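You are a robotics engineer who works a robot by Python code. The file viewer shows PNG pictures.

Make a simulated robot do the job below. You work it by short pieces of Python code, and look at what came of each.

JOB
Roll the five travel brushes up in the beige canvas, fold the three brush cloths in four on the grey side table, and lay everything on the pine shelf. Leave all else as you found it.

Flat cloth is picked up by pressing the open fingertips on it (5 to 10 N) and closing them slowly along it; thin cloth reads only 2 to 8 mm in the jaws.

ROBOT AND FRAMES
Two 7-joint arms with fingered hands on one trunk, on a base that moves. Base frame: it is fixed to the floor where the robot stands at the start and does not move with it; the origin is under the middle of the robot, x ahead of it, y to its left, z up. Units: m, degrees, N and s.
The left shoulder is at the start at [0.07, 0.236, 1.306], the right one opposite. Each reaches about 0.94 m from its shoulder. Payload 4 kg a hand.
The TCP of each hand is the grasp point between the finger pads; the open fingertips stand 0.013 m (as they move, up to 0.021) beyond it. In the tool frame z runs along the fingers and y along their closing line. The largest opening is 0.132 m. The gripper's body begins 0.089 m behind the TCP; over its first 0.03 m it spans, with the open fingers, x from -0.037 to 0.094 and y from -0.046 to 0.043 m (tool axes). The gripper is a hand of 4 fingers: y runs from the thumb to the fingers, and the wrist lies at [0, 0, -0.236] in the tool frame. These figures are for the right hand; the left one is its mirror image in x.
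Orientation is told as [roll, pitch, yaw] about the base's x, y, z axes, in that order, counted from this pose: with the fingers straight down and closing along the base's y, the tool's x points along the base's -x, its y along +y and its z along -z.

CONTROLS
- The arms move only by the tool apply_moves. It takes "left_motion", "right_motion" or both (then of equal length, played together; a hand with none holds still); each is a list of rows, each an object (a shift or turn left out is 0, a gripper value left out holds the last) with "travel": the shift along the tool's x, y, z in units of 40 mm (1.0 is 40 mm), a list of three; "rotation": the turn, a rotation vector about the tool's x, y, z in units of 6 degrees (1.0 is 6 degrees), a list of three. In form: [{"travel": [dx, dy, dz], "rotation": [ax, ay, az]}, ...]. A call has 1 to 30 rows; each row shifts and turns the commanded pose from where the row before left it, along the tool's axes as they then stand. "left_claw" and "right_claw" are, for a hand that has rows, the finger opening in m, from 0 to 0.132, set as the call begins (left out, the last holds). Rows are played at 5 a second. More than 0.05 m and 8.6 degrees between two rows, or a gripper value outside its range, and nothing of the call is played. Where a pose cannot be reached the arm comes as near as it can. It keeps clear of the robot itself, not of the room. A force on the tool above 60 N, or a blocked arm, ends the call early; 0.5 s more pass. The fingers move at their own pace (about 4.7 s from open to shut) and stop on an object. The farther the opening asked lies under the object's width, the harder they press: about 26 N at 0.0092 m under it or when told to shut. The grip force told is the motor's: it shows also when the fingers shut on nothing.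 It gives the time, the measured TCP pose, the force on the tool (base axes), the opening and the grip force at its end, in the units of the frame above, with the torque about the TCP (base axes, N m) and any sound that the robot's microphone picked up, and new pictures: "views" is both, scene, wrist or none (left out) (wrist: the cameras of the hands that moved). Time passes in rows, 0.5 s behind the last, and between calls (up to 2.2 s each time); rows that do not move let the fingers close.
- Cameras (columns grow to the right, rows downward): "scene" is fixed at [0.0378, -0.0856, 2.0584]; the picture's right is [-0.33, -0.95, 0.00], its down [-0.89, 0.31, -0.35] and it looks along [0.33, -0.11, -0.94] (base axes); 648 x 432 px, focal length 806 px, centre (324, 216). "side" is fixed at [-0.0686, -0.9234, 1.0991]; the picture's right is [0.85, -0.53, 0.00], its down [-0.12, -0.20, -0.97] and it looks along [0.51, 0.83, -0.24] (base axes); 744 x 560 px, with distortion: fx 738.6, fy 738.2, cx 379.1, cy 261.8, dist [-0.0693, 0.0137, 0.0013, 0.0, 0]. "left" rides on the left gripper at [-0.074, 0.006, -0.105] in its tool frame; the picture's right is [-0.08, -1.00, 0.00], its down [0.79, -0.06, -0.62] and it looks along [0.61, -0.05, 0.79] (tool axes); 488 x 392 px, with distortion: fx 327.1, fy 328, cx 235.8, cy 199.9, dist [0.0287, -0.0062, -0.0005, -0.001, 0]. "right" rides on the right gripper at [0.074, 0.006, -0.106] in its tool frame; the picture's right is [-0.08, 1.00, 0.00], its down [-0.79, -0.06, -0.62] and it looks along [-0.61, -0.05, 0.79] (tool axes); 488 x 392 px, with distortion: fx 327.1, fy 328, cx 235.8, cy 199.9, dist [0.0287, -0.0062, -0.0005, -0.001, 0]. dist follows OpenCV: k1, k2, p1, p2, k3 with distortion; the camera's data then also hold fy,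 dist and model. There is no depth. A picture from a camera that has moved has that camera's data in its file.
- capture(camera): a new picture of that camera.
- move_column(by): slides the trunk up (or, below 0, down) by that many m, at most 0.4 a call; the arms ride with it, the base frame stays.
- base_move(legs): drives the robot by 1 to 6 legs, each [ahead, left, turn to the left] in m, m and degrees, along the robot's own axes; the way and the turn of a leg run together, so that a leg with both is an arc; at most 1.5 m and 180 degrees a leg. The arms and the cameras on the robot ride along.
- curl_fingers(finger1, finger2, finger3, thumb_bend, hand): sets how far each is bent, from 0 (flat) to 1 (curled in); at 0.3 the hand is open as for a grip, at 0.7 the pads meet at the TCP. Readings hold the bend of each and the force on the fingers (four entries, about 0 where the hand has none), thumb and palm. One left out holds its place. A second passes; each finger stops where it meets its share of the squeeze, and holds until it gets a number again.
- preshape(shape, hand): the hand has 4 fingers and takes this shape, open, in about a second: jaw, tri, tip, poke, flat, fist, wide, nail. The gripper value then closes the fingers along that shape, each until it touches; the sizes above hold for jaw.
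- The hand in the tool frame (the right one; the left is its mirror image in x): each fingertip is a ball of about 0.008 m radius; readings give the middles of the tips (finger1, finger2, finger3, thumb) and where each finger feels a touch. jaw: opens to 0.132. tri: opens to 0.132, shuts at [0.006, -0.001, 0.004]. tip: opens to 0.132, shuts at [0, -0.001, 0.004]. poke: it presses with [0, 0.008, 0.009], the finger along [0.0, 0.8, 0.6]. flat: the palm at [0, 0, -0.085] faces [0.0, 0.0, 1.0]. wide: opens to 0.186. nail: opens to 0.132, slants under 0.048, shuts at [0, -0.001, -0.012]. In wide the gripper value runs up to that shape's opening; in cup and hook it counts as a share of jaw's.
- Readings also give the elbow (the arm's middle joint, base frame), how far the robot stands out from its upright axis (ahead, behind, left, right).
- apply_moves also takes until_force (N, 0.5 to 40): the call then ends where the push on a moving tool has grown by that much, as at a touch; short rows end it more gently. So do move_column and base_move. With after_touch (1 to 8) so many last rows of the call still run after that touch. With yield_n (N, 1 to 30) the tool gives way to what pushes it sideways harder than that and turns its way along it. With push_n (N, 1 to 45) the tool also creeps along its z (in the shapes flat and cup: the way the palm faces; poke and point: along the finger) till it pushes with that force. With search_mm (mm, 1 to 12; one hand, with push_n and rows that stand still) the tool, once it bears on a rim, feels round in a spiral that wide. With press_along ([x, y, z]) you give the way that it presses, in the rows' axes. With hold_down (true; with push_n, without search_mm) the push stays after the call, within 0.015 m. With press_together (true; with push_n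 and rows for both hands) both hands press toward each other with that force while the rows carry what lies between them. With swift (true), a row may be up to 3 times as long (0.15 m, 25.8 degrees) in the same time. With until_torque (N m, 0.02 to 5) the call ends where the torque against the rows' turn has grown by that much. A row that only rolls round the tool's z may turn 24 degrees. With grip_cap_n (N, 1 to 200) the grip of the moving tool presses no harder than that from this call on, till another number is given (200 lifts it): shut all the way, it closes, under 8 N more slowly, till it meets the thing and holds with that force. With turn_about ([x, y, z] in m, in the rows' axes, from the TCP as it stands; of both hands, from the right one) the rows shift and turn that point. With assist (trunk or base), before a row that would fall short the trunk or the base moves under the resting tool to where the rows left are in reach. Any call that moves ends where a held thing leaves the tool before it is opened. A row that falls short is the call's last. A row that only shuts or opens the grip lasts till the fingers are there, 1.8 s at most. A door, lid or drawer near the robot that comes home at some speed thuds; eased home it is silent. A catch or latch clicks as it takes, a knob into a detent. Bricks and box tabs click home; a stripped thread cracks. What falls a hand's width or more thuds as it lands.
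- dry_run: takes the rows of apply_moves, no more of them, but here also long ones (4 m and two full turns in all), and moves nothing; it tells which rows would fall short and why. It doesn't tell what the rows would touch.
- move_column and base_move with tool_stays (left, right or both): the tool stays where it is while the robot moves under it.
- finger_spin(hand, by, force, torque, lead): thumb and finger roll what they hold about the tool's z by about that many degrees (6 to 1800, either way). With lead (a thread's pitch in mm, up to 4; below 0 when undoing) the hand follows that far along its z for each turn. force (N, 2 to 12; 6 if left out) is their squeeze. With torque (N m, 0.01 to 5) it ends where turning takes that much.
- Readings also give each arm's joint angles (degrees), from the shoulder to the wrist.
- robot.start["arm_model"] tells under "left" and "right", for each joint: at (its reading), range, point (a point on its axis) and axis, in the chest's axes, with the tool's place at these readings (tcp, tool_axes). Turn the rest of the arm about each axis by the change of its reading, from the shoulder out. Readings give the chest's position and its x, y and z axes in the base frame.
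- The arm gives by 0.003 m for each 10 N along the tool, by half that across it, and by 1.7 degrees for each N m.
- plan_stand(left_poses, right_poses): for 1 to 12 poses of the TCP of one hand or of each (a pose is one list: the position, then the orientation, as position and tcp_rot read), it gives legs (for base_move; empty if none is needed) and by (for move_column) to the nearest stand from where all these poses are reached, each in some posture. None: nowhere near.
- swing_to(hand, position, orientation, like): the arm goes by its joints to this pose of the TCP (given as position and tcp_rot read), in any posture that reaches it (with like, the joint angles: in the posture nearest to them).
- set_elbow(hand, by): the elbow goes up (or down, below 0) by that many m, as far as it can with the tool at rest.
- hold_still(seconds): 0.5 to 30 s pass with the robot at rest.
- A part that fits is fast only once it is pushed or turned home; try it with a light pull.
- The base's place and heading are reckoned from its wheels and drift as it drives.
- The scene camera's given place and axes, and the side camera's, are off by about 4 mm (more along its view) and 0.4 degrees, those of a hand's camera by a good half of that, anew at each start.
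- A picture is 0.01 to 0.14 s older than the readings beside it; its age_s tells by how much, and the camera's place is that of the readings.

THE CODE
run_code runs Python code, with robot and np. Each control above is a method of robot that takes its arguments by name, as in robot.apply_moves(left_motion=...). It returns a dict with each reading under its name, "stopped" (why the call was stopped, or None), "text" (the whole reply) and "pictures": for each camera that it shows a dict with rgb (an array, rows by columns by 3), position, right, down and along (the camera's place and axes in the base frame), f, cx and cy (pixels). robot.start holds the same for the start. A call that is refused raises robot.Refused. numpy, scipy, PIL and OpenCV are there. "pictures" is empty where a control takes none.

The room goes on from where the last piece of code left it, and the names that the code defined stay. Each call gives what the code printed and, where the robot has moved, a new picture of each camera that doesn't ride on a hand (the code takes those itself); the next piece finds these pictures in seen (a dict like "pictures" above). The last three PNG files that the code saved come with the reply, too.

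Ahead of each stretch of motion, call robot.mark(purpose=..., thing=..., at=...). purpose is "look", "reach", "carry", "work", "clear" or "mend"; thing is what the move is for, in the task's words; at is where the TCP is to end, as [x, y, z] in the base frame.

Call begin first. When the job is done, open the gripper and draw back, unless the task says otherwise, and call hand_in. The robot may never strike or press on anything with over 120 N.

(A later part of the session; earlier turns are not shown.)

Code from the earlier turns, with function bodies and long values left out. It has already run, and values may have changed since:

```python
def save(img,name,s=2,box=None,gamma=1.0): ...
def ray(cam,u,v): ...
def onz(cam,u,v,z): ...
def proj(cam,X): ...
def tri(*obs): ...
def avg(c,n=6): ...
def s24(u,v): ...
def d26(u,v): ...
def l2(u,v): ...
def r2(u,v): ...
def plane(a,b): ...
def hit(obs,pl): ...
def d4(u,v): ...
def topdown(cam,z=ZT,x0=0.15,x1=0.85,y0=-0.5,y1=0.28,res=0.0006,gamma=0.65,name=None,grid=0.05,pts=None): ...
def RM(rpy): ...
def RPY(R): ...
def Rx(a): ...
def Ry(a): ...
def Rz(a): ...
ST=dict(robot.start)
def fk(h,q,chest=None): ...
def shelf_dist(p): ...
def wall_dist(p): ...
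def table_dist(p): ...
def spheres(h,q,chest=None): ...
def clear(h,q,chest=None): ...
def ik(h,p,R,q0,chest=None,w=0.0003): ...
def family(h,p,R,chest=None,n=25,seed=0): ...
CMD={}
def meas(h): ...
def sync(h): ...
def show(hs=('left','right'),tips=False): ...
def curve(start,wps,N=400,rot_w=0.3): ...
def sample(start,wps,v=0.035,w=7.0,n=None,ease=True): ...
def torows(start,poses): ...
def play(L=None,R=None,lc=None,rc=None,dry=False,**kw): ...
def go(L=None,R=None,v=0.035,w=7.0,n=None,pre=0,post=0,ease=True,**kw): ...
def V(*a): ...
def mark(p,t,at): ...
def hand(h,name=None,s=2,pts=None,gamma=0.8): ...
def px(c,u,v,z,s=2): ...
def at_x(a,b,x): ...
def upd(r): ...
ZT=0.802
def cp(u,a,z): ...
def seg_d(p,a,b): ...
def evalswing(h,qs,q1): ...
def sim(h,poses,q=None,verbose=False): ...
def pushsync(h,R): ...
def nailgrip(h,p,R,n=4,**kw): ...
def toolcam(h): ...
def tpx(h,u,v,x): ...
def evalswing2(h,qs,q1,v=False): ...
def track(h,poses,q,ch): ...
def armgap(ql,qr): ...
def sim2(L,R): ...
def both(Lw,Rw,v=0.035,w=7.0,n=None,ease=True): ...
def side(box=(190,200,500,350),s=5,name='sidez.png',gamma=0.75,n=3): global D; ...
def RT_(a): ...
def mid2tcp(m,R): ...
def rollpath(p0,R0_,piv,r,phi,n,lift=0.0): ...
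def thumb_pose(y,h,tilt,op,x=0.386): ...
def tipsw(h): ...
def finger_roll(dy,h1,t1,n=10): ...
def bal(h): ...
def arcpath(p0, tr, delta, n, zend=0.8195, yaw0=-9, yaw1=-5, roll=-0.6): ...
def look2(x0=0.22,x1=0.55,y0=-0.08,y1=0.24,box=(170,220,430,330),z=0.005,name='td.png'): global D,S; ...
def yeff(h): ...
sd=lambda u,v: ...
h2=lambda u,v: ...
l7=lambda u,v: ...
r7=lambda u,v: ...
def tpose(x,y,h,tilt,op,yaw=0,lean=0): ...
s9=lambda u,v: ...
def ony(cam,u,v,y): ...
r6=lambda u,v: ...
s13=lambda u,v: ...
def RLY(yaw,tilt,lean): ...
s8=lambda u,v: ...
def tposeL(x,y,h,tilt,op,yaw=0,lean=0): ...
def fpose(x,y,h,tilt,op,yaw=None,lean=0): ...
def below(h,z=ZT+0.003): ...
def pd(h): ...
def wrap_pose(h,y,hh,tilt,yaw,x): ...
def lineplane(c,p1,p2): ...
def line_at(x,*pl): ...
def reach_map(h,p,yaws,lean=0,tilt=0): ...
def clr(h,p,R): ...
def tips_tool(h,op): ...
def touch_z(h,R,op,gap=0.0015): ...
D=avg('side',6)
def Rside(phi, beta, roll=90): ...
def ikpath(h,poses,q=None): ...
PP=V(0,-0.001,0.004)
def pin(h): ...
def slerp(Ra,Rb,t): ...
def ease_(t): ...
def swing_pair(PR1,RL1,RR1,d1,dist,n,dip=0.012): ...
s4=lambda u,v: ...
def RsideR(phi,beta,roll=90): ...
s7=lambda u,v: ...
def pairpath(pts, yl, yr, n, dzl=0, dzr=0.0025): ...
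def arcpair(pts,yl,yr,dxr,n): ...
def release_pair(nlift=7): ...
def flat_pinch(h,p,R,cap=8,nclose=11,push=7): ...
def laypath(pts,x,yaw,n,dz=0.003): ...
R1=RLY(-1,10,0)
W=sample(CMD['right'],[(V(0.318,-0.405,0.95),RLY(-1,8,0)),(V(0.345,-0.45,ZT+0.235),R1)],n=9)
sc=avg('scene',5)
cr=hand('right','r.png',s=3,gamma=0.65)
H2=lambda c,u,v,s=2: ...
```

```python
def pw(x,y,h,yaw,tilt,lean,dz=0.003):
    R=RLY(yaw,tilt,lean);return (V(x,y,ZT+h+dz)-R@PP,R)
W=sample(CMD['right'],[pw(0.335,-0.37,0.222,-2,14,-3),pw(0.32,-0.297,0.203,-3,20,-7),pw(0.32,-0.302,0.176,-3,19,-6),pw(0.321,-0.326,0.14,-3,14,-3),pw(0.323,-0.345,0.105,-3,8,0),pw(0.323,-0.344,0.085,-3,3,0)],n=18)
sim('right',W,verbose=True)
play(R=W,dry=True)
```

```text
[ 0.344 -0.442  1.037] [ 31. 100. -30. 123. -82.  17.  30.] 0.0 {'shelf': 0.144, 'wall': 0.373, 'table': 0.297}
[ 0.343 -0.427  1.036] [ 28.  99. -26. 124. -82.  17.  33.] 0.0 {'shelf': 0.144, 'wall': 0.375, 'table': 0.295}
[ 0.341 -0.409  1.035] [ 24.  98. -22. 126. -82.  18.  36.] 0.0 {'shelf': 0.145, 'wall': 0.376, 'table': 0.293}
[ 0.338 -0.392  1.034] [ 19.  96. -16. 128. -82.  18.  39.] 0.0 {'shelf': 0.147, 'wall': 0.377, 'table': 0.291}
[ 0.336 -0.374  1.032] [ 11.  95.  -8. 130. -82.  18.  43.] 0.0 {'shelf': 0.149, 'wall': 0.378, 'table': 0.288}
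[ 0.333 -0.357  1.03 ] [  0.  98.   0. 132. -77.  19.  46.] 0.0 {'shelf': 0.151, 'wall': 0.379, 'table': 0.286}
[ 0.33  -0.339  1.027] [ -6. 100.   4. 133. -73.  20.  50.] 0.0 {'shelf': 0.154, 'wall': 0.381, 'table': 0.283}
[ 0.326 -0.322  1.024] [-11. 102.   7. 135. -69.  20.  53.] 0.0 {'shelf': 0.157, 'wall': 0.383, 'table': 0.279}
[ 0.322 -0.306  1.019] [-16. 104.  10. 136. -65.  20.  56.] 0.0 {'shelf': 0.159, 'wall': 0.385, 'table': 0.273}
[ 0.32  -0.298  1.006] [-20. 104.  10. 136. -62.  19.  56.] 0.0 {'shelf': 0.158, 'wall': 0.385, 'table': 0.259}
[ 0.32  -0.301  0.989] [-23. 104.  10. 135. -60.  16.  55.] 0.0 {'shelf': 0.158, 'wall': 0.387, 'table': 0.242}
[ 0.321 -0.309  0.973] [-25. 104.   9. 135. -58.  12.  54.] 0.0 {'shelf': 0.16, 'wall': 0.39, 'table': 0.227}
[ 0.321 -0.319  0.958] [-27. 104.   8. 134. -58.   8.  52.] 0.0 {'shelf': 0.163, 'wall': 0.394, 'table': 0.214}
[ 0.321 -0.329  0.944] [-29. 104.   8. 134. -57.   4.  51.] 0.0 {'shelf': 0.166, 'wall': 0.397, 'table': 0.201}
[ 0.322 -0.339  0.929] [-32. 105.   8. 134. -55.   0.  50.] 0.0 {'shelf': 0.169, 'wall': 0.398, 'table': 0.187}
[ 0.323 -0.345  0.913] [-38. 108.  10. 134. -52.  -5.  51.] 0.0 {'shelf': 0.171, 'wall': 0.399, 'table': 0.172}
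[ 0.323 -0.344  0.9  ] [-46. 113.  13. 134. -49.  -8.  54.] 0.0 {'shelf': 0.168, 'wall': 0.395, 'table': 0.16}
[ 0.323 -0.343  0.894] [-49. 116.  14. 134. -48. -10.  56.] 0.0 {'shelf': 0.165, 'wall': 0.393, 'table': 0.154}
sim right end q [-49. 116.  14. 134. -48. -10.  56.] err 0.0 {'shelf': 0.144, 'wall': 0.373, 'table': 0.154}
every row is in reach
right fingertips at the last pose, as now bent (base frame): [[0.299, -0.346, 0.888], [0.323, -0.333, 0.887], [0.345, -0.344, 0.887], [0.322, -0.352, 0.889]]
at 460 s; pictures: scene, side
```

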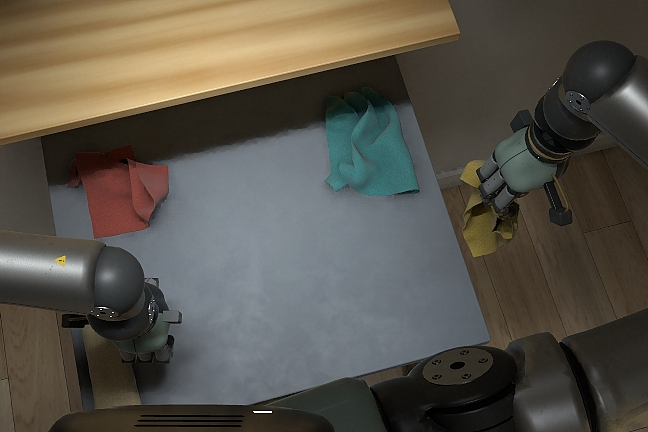

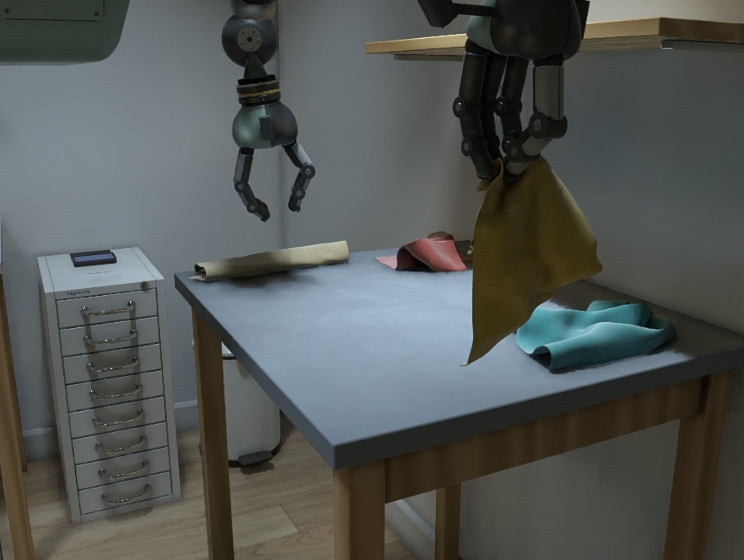

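```python
mark('work','yellow brush cloth: lay the bottom half flat',list(W[-1][0]))
play(R=W[:14])
show(['right'],True);print(pin('right'))
cr=hand('right','r.png')
side((280,180,560,420),4,gamma=0.6)
sc=avg('scene',3);save(sc['rgb'],'scz.png',6,box=(340,190,510,350),gamma=0.7)
```

```text
t 463.6 stopped None chest z 1.3063
right [0.3215, -0.3294, 0.9411] [13.4, 3.1, -3.1] F [0.1, 0.7, -0.3] open 0.0 grip 7.8 ff [0.0, 0.0, 0.0, 0.0, 0.0, 0.1] q [-28.6, 104.1, 6.9, 134.3, -56.8, 4.6, 50.6] cmd-meas [-0.1 -0.   2.6] {'shelf': 0.168, 'wall': 0.398, 'table': 0.199}
   tips [[0.023, -0.0039, 0.0033], [-0.0001, 0.0102, 0.006], [-0.0229, -0.0001, 0.0039], [0.0003, -0.0094, 0.0019]] bend [0.75, 0.69, 0.73, 0.69]
[ 0.32126375 -0.32949502  0.93960632]
at 464 s; pictures: scene, side, r.png, sidez.png, scz.png
```

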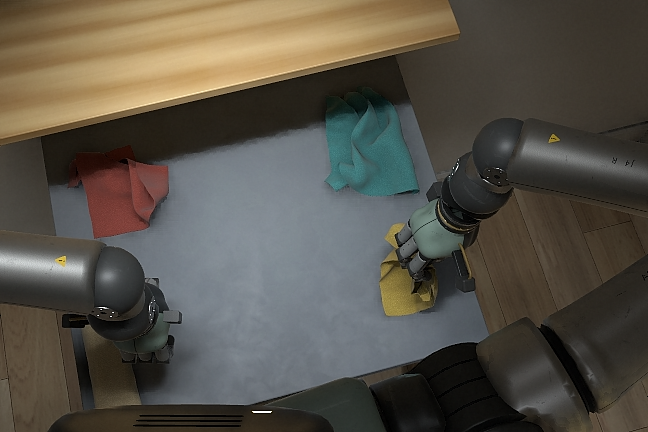

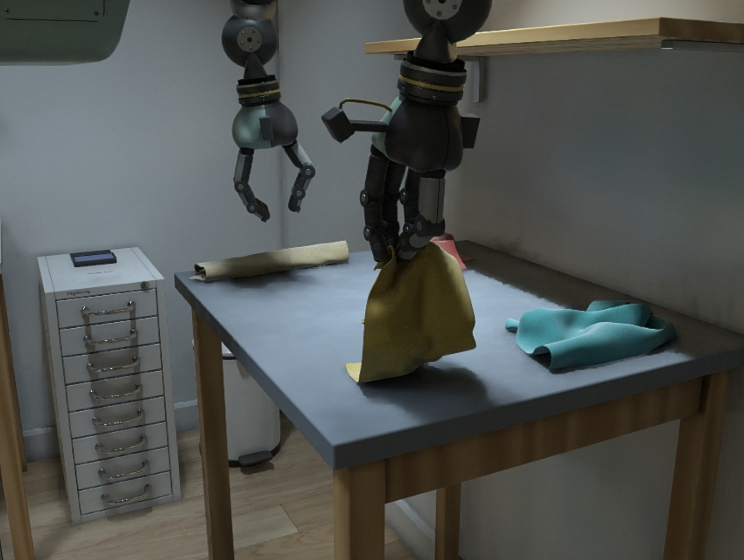

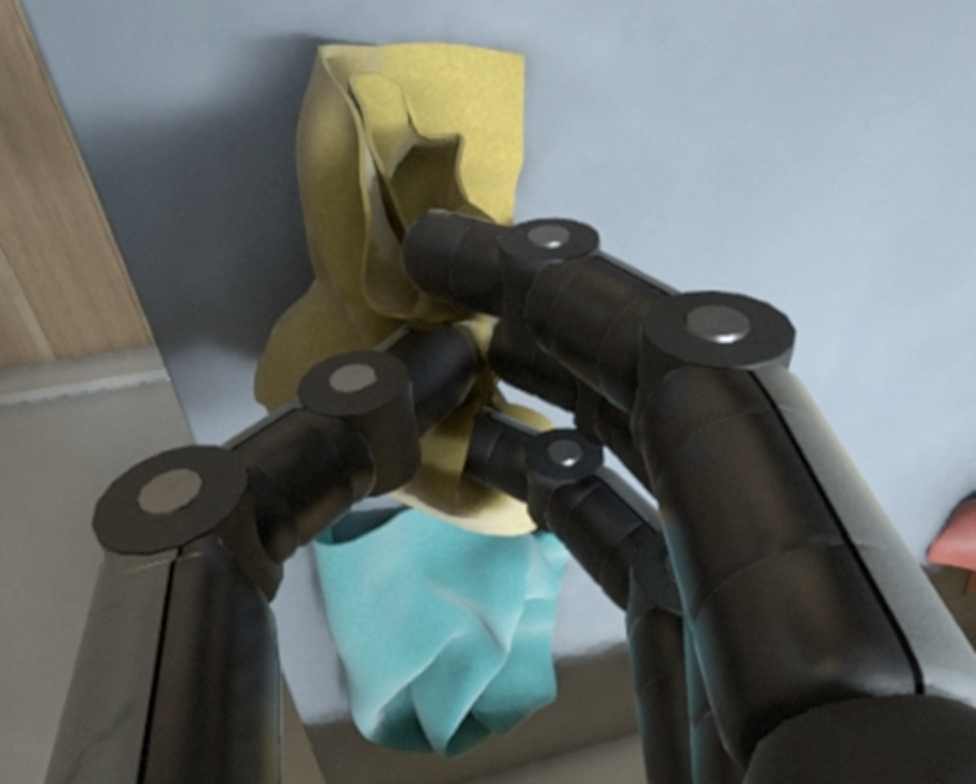

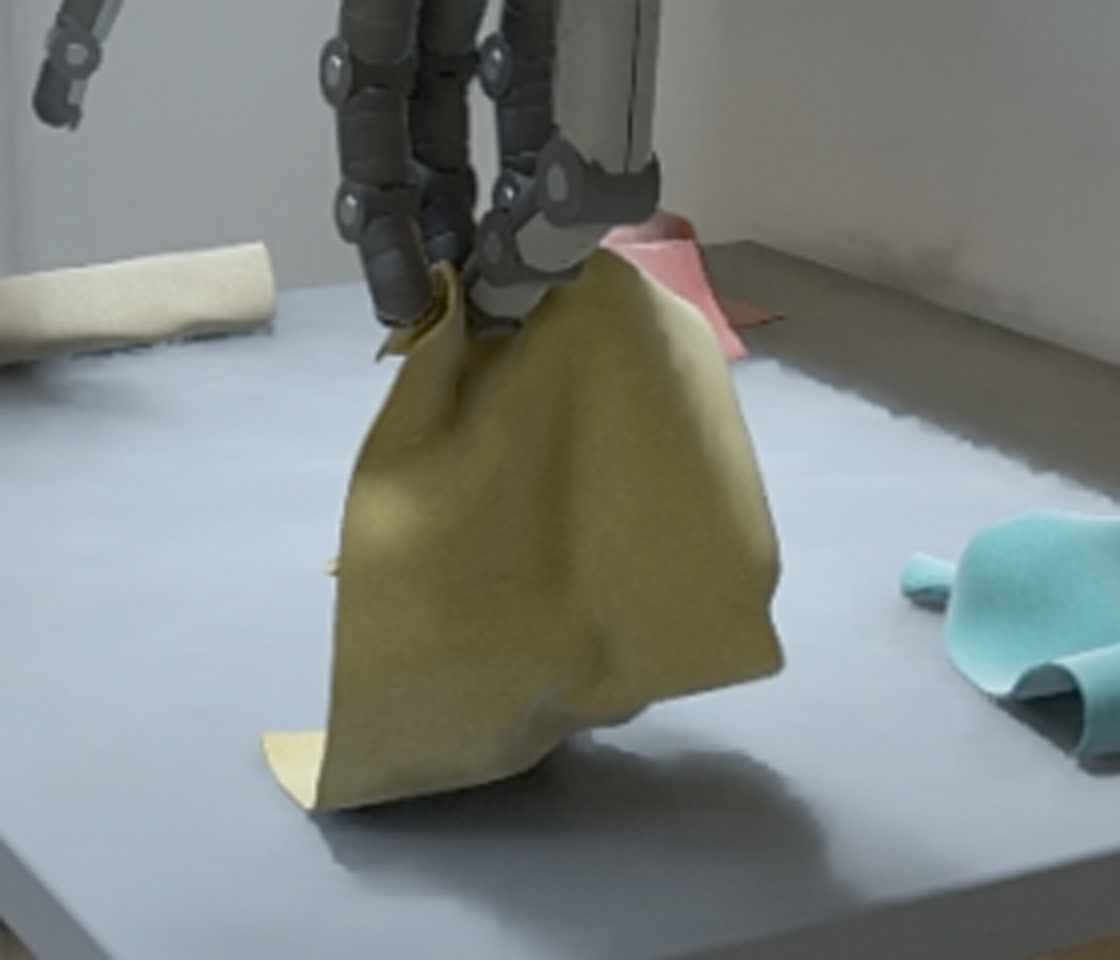

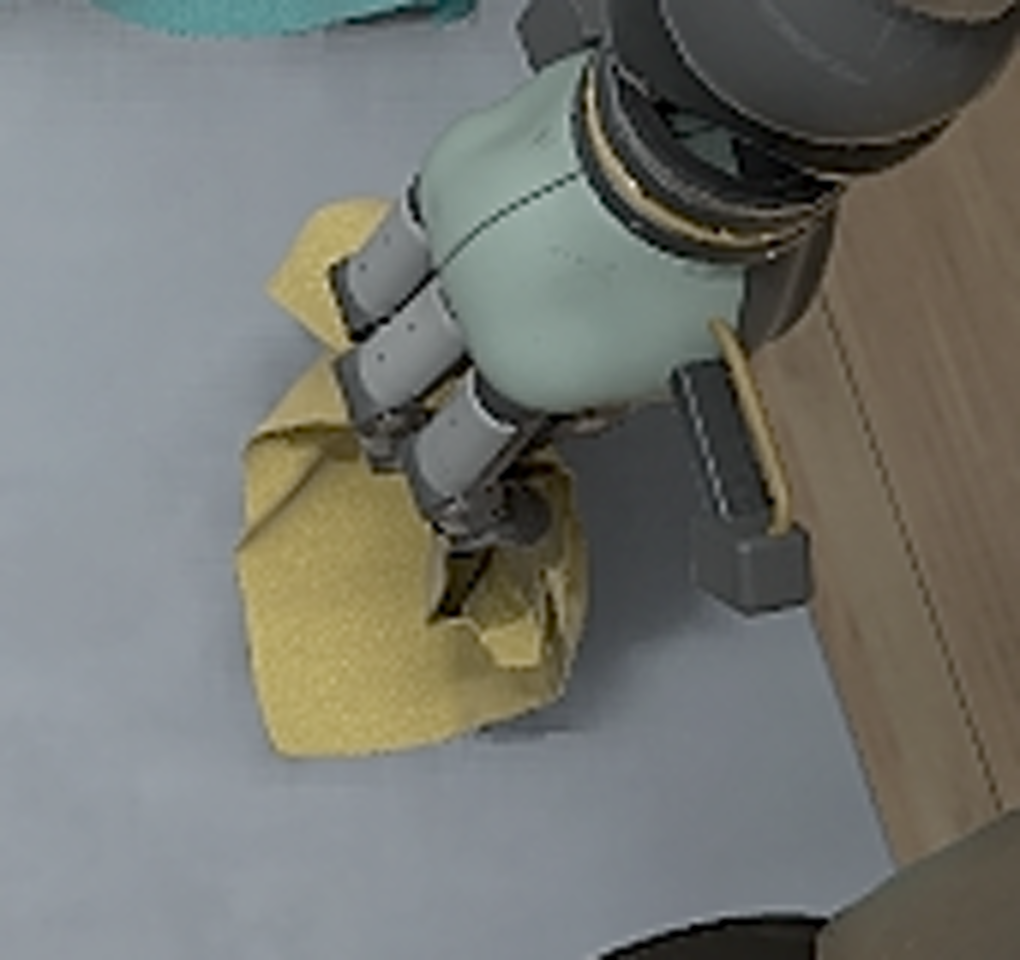

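```python
play(R=W[14:])
show(['right'],True);print(pin('right'))
cr=hand('right','r.png')
side((280,220,560,420),5,gamma=0.6)
sc=avg('scene',3);save(sc['rgb'],'scz.png',6,box=(340,190,510,350),gamma=0.7)
```

```text
t 465.1 stopped None chest z 1.3067
right [0.3225, -0.3435, 0.891] [3.2, 0.6, -2.8] F [0.5, 0.6, -0.4] open 0.0 grip 8.2 ff [0.1, 0.0, 0.1, 0.1, 0.0, 0.0] q [-49.2, 115.4, 14.2, 133.8, -48.3, -9.8, 56.0] cmd-meas [0.5 0.3 3. ] {'shelf': 0.166, 'wall': 0.394, 'table': 0.153}
   tips [[0.023, -0.0039, 0.0033], [-0.0001, 0.0102, 0.006], [-0.0229, -0.0001, 0.0039], [0.0003, -0.0094, 0.0019]] bend [0.75, 0.69, 0.73, 0.69]
[ 0.323 -0.344  0.89 ]
at 465 s; pictures: scene, side, r.png, sidez.png, scz.png
```

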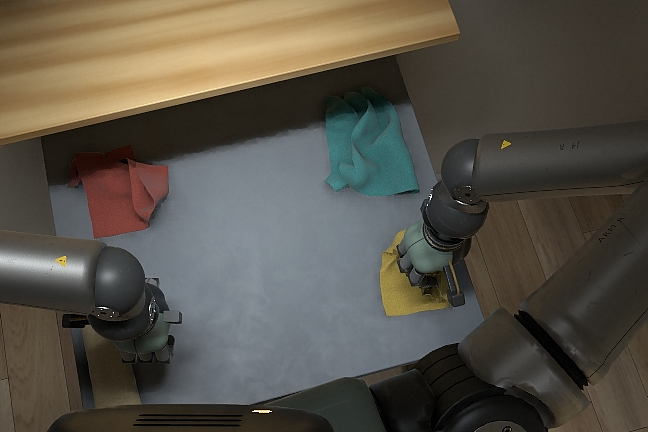

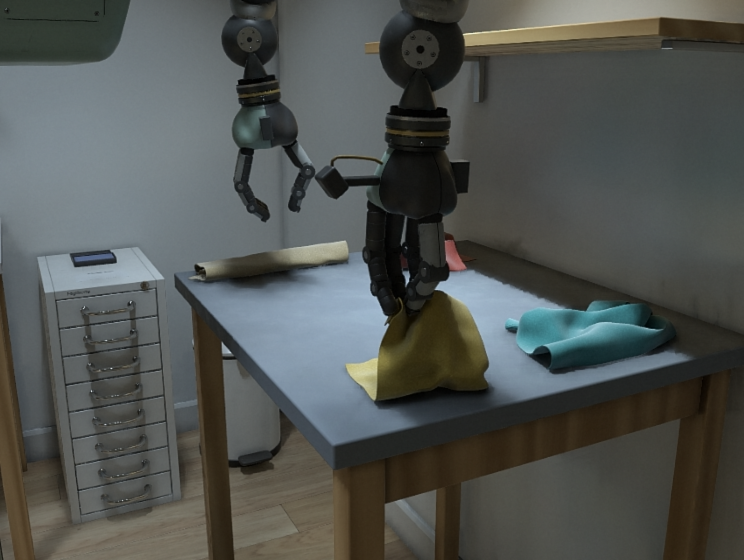

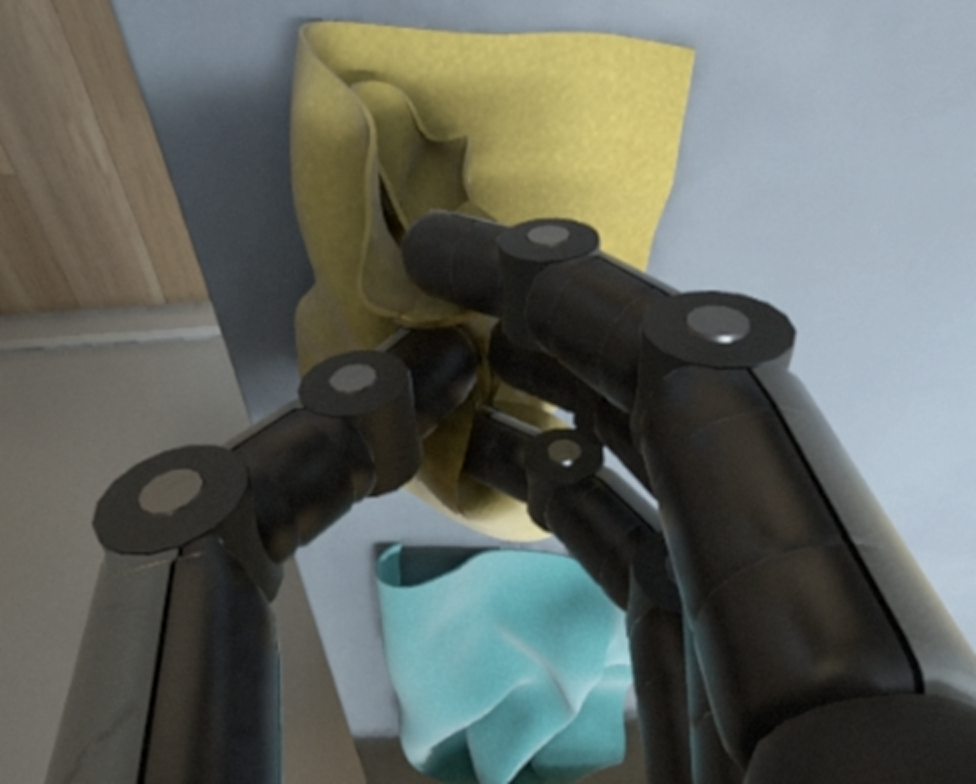

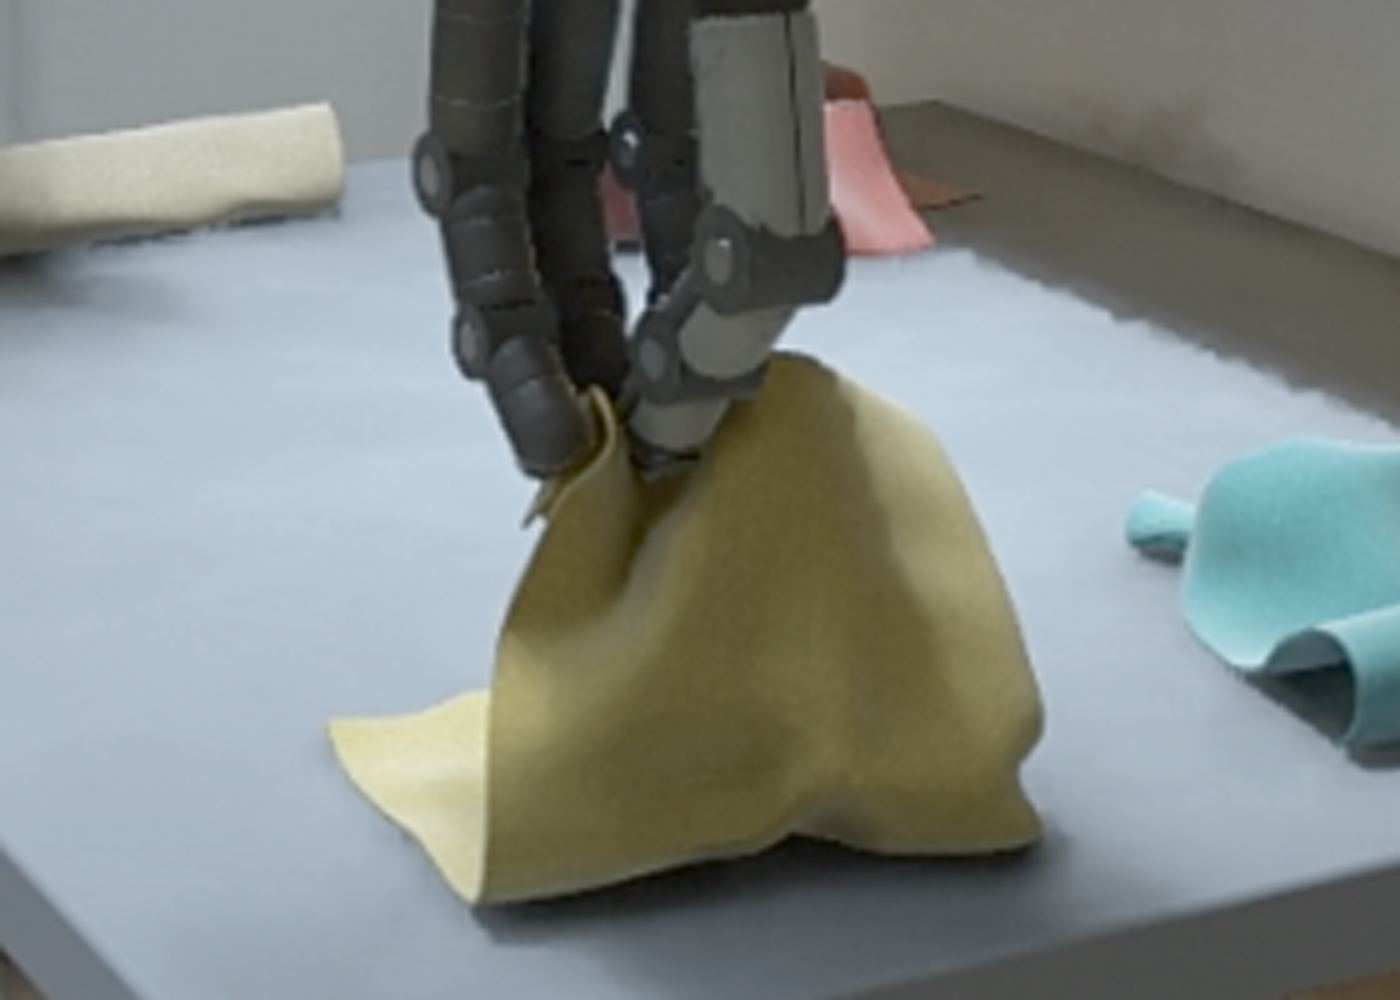

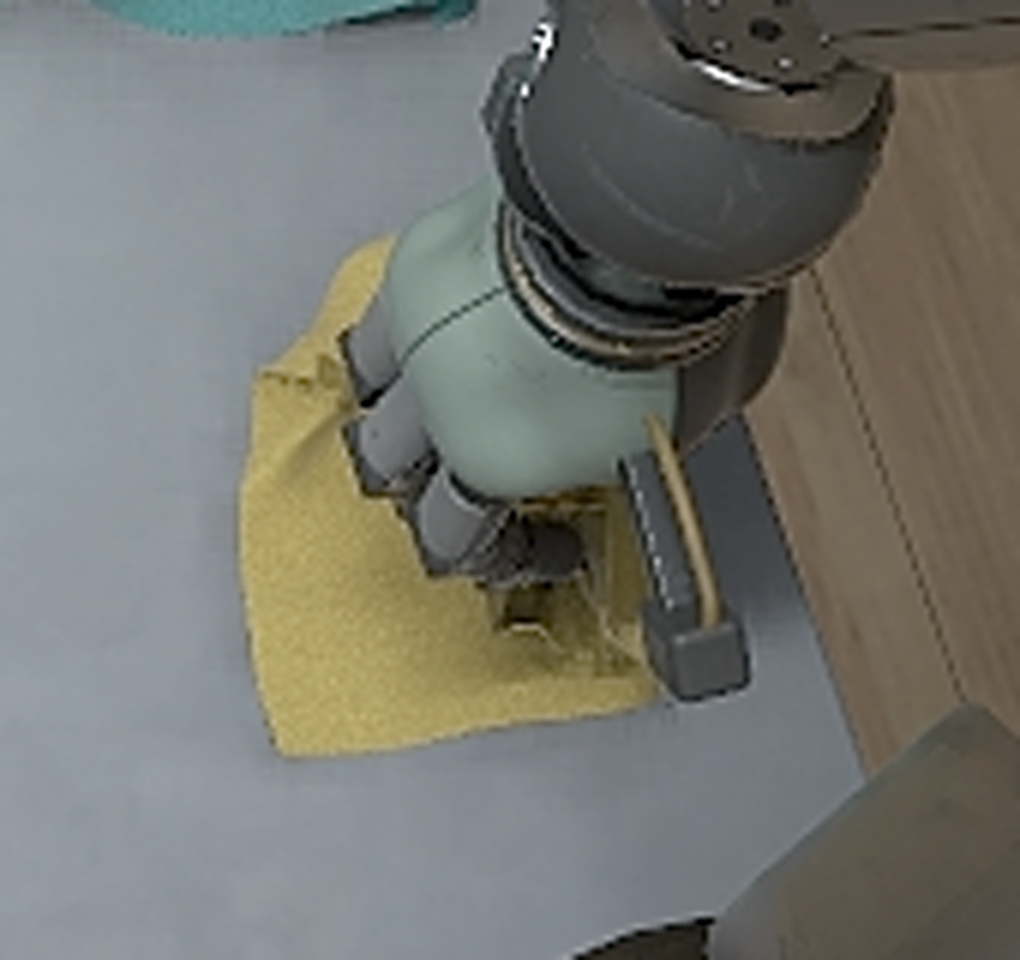

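```python
SZ=lambda u,v,box,s:(box[0]+(u+.5)/s-.5,box[1]+(v+.5)/s-.5)
bs=(280,220);bc=(340,190)
print('A',tri((D,*SZ(328,720,bs,5)),H2(cr,695,49)),tri((sc,*SZ(279,755,bc,6)),H2(cr,695,49)),px(cr,695,49,0.806))
print('M',tri((D,*SZ(478,903,bs,5)),H2(cr,305,24)),px(cr,305,24,0.806))
print('B',onz(sc,*SZ(255,372,bc,6),0.83),onz(sc,*SZ(255,372,bc,6),0.81), 'B2',onz(sc,*SZ(240,490,bc,6),0.82))
print('K',onz(D,*SZ(1040,838,bs,5),0.808))
print('topcorner',tri((D,*SZ(524,524,bs,5)),H2(cr,465,138)))
print('Ascene',onz(sc,*SZ(279,755,bc,6),0.806))
topdown(sc,0.81,0.2,0.5,-0.46,-0.2,0.0003,name='td.png')
```

```text
A (array([ 0.2891, -0.2761,  0.8078]), [0.0005, 0.0005]) (array([ 0.2884, -0.2757,  0.8072]), [0.0004, 0.0004]) [ 0.2891 -0.2753  0.806 ]
M (array([ 0.2685, -0.3739,  0.8083]), [0.0011, 0.0011]) [ 0.2698 -0.3749  0.806 ]
B [ 0.38311366 -0.30274524  0.83      ] [ 0.38873583 -0.30628066  0.81      ] B2 [ 0.35628461 -0.28919969  0.82      ]
K [ 0.37749266 -0.4056872   0.808     ]
topcorner (array([ 0.2904, -0.342 ,  0.8687]), [0.0061, 0.0061])
Ascene [ 0.28821482 -0.2758617   0.806     ]
at 465 s; pictures: td.png
```

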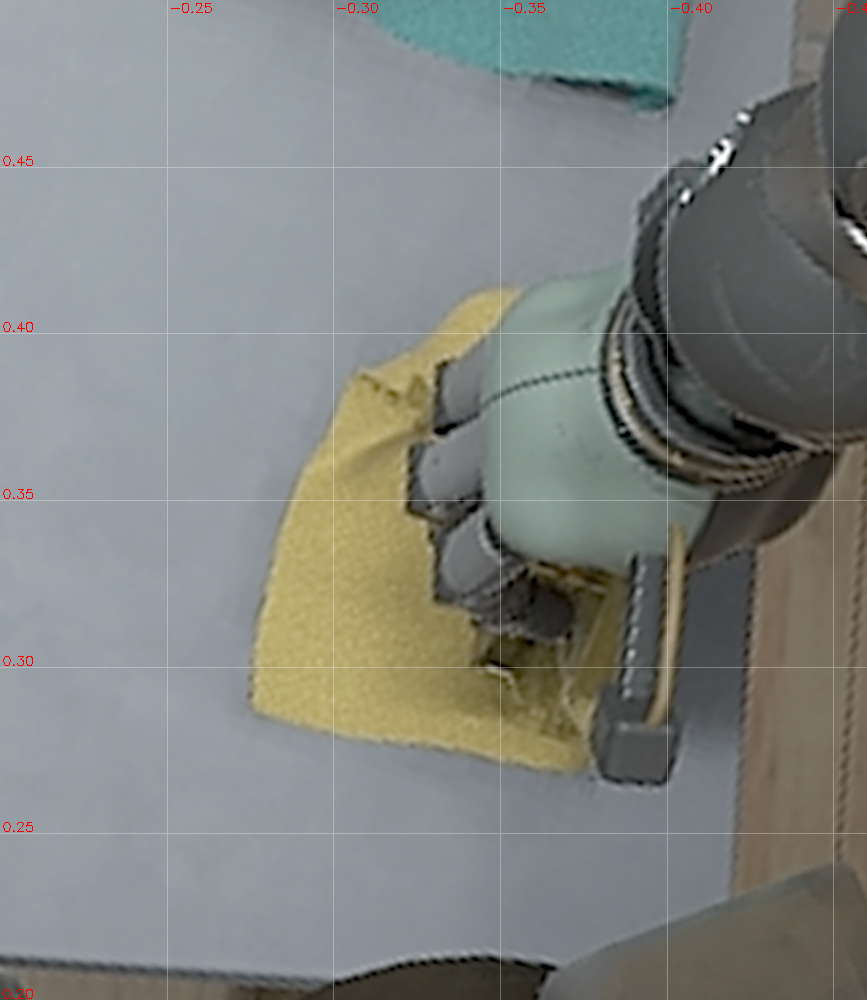

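```python
W=sample(CMD['right'],[pw(0.321,-0.338,0.067,-7,-5,0),pw(0.316,-0.326,0.046,-11,-9,0),pw(0.313,-0.315,0.028,-13,-6,0)],n=8)
play(R=W,dry=True)
mark('work','yellow brush cloth: second fold',list(W[-1][0]))
play(R=W)
show(['right'],True);print(pin('right'))
cr=hand('right','r.png')
side((280,250,560,420),5,gamma=0.6)
sc=avg('scene',3);topdown(sc,0.815,0.2,0.5,-0.46,-0.2,0.0003,name='td.png')
```

```text
every row is in reach
right fingertips at the last pose, as now bent (base frame): [[0.289, -0.313, 0.832], [0.314, -0.305, 0.828], [0.335, -0.319, 0.83], [0.31, -0.323, 0.833]]
t 467.3 stopped None chest z 1.3063
right [0.3126, -0.3142, 0.8357] [-5.7, 0.5, -12.8] F [0.1, 0.0, -0.1] open 0.0 grip 8.2 ff [0.0, 0.0, 0.0, 0.0, 0.1, 0.1] q [-66.4, 146.2, 12.7, 131.6, -32.1, -18.3, 86.7] cmd-meas [0.7 0.6 1.2] {'shelf': 0.155, 'wall': 0.358, 'table': 0.097}
   tips [[0.023, -0.0039, 0.0033], [-0.0001, 0.0102, 0.006], [-0.0227, -0.0013, 0.0031], [0.0003, -0.0094, 0.0019]] bend [0.75, 0.69, 0.74, 0.69]
[ 0.313 -0.315  0.833]
at 467 s; pictures: scene, side, r.png, sidez.png, td.png
```

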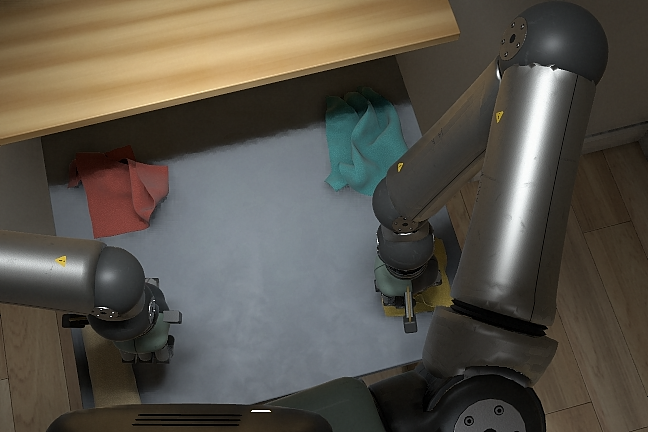

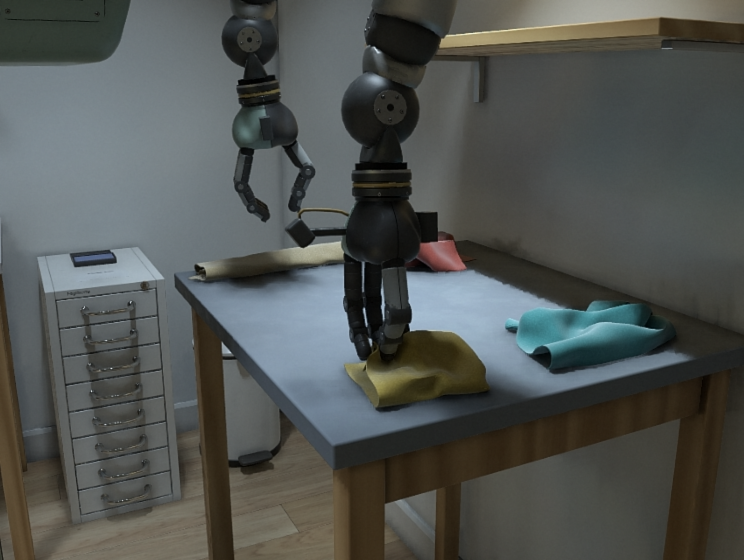

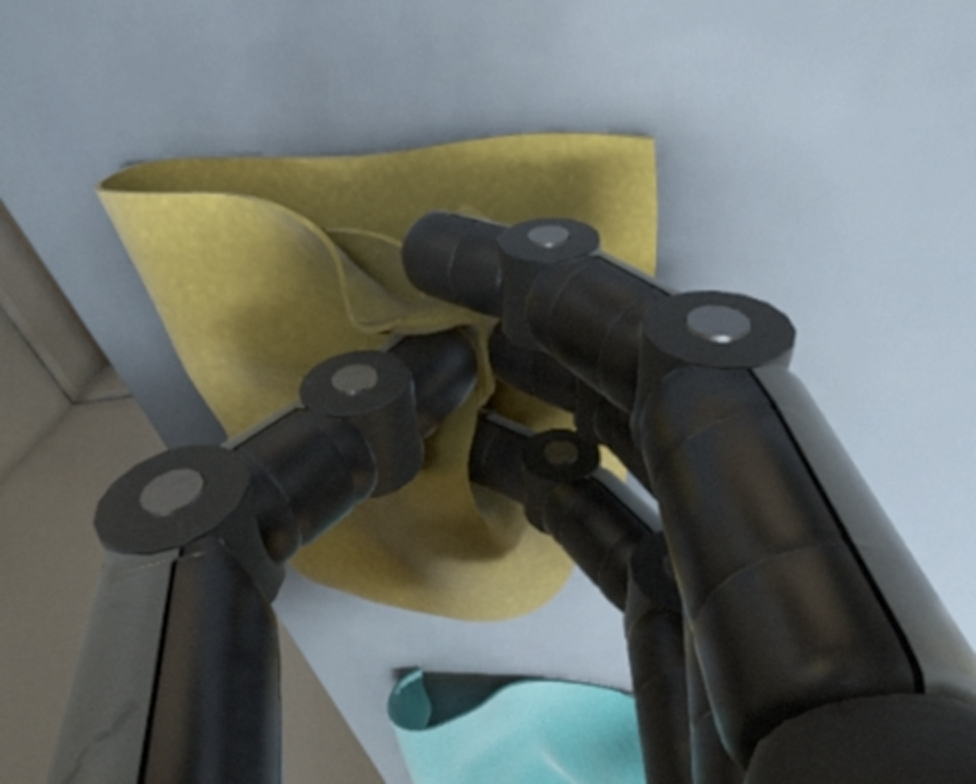

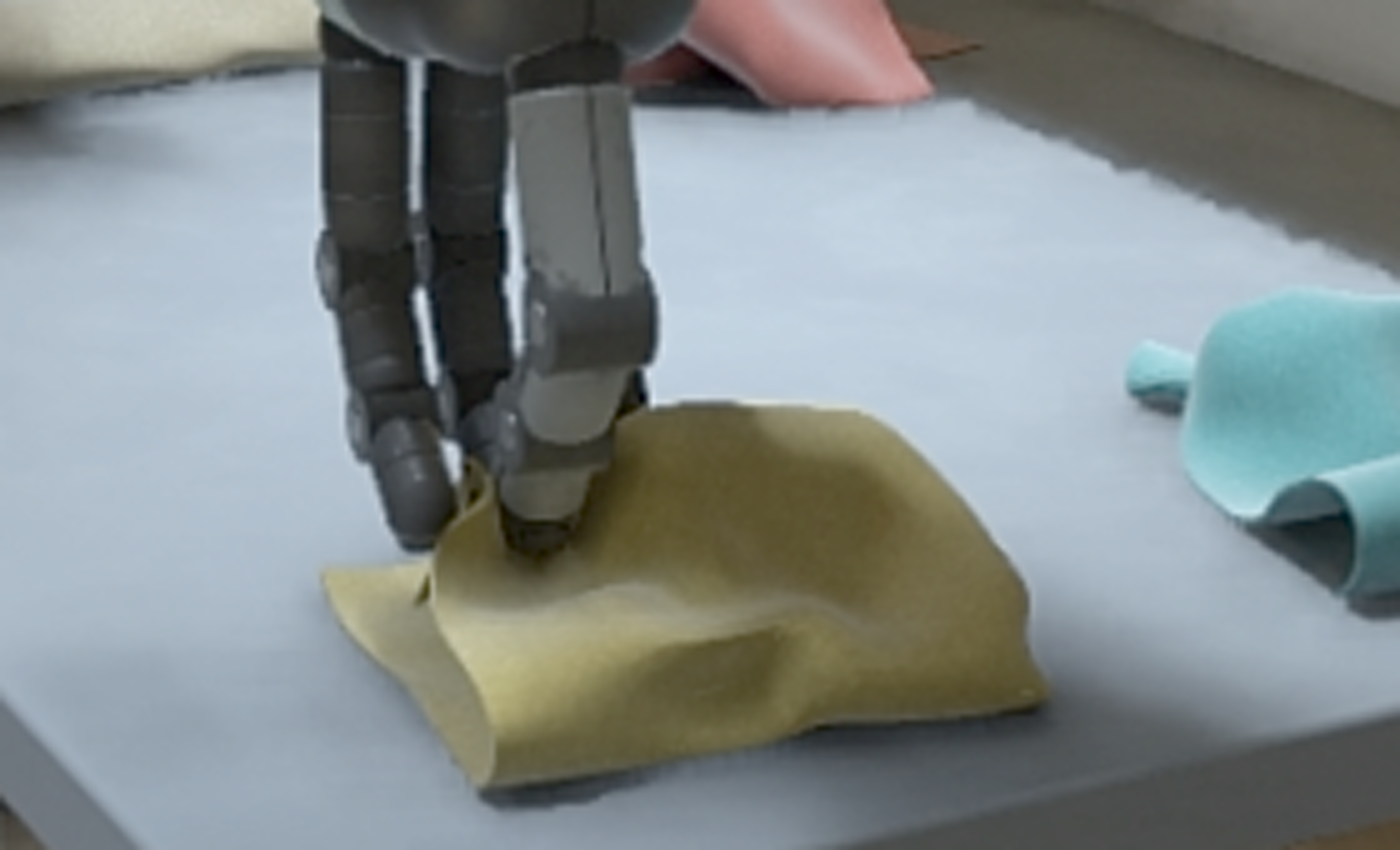

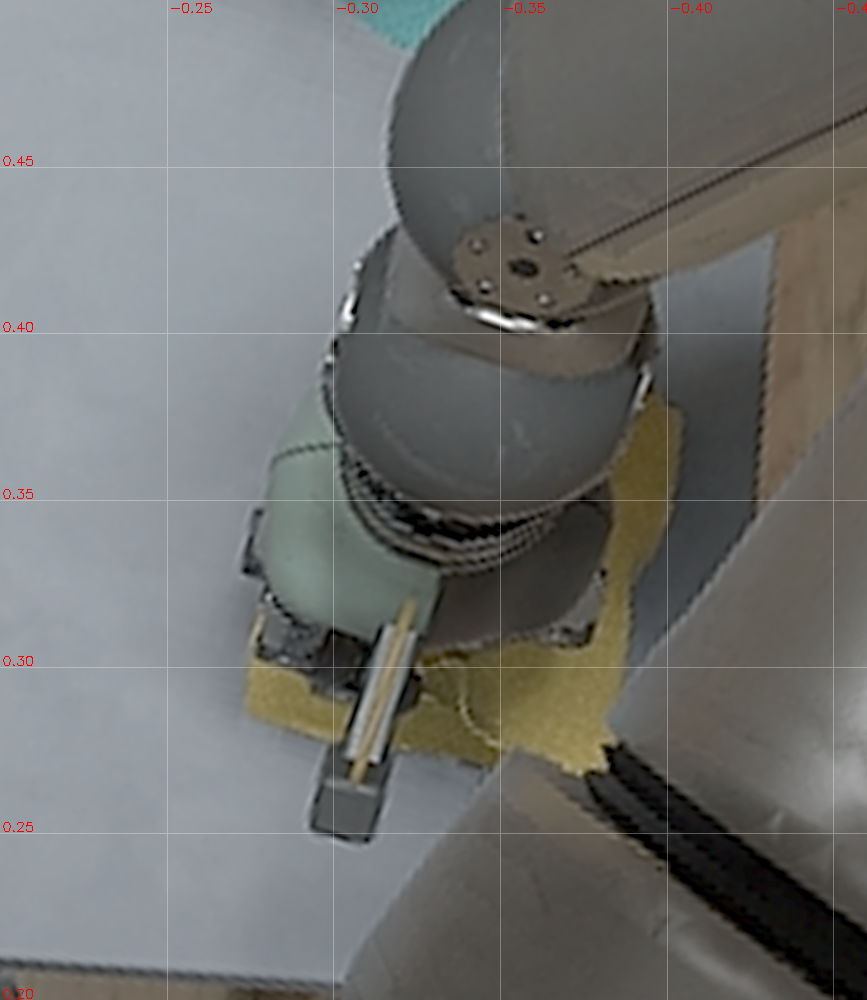

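```python
R=RLY(-13,0,0)
p=V(0.3125,-0.3115,0.8205)
go(R=[(p,R)],n=3,ease=False)
print(ST['right_force'],ST['right_position'])
mark('clear','yellow brush cloth',[0.3125,-0.3115,0.87])
play(R=[(p,R)]*6,rc=0.034)
show(['right'],True);bal('right')
cr=hand('right','r.png')
side((280,250,560,420),5,gamma=0.6)
```

```text
[-0.6, -0.1, 2.1] [0.3124, -0.3117, 0.8206]
t 470.5 stopped None chest z 1.3067
right [0.3122, -0.3118, 0.8198] [0.1, 0.6, -12.8] F [0.0, 0.3, -0.2] open 0.0339 grip 0.0 ff [0.1, 0.1, 0.1, 0.0, 0.1, 0.0] q [-66.6, 146.3, 5.2, 129.9, -18.7, -18.3, 79.3] cmd-meas [0.3 0.3 0.7] {'shelf': 0.16, 'wall': 0.36, 'table': 0.082}
   tips [[0.0228, 0.0247, 0.005], [0.0, 0.0251, 0.0052], [-0.023, 0.0248, 0.0051], [0.0, -0.0269, 0.0037]] bend [0.6, 0.6, 0.6, 0.6]
right dF [-0.2  0.2  0. ] dT [-0.01 -0.02  0.01] tips z [0.0131 0.0126 0.0125 0.0141]
at 471 s; pictures: scene, side, r.png, sidez.png
```

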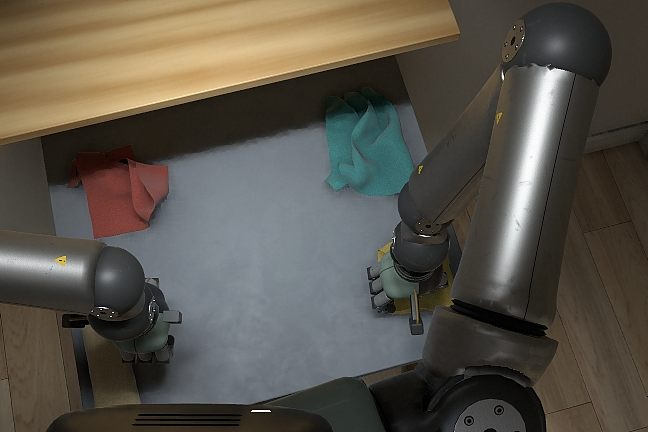

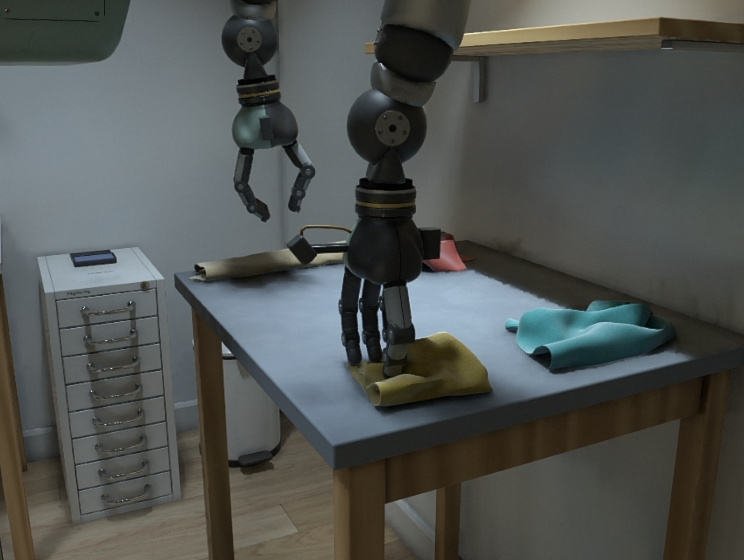

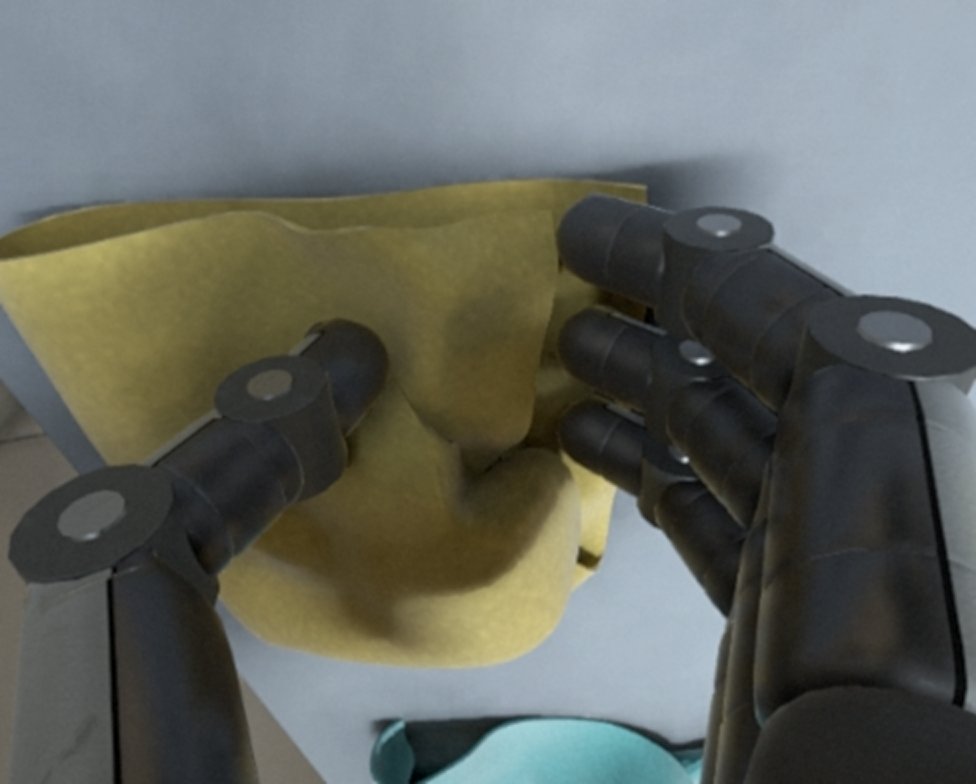

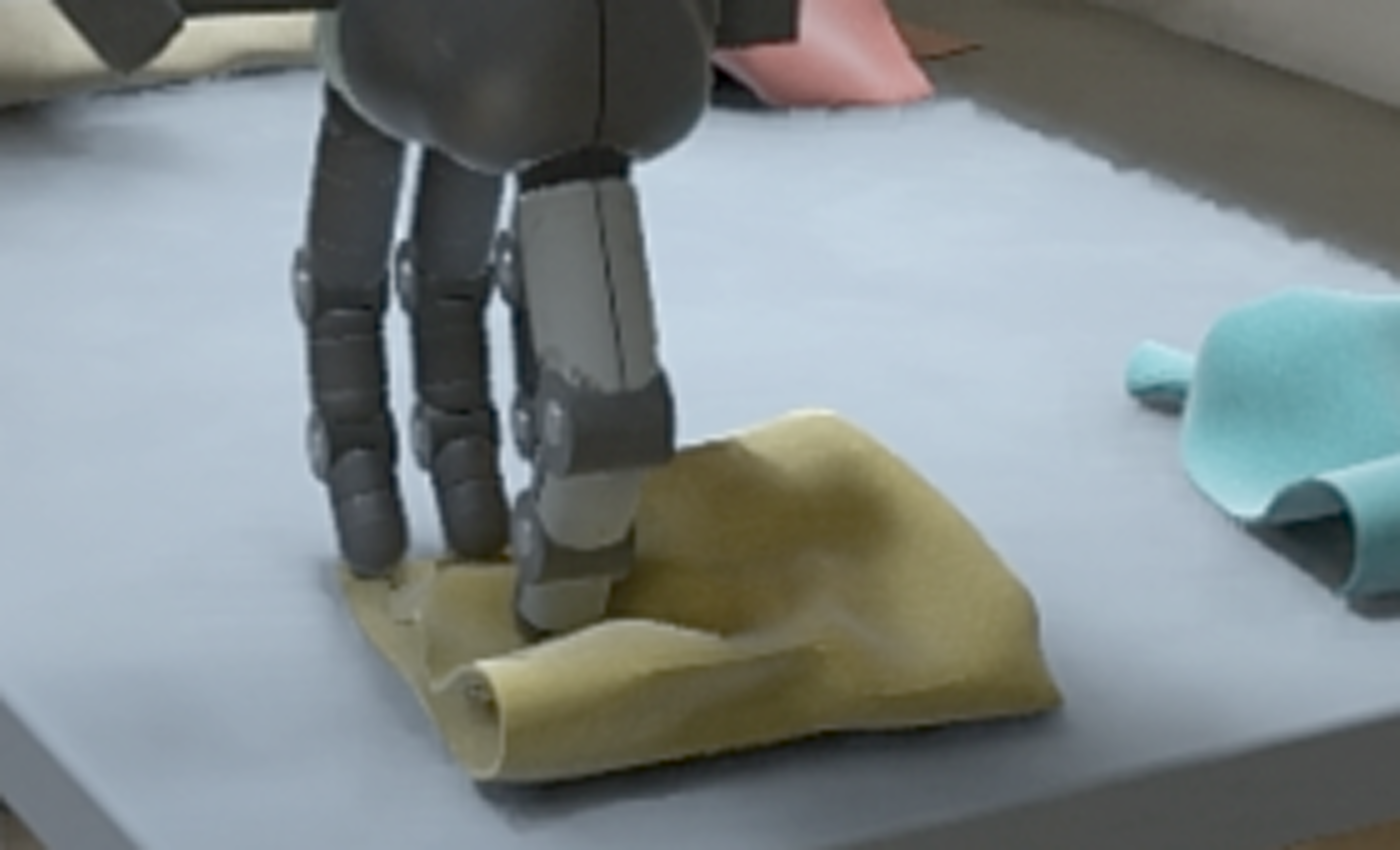

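```python
go(R=[(V(0.3125,-0.3115,0.84),RLY(-13,2,0)),(V(0.318,-0.325,0.895),RLY(-13,10,0))],n=5)
show(['right'])
cr=hand('right','r.png',gamma=0.7)
side((310,290,530,420),6,gamma=0.6,n=5)
sc=avg('scene',3);topdown(sc,0.815,0.2,0.5,-0.46,-0.2,0.0003,name='td.png')
```

```text
t 472.4 stopped None chest z 1.3059
right [0.3177, -0.3251, 0.8925] [10.2, 0.3, -12.7] F [0.1, 0.4, -0.3] open 0.0339 grip 0.1 ff [0.0, 0.0, 0.0, 0.0, 0.1, 0.0] q [-41.9, 127.1, -5.2, 135.6, -23.7, -7.0, 63.7] cmd-meas [0.3 0.1 2.5] {'shelf': 0.185, 'wall': 0.414, 'table': 0.153}
at 472 s; pictures: scene, side, r.png, sidez.png, td.png
```

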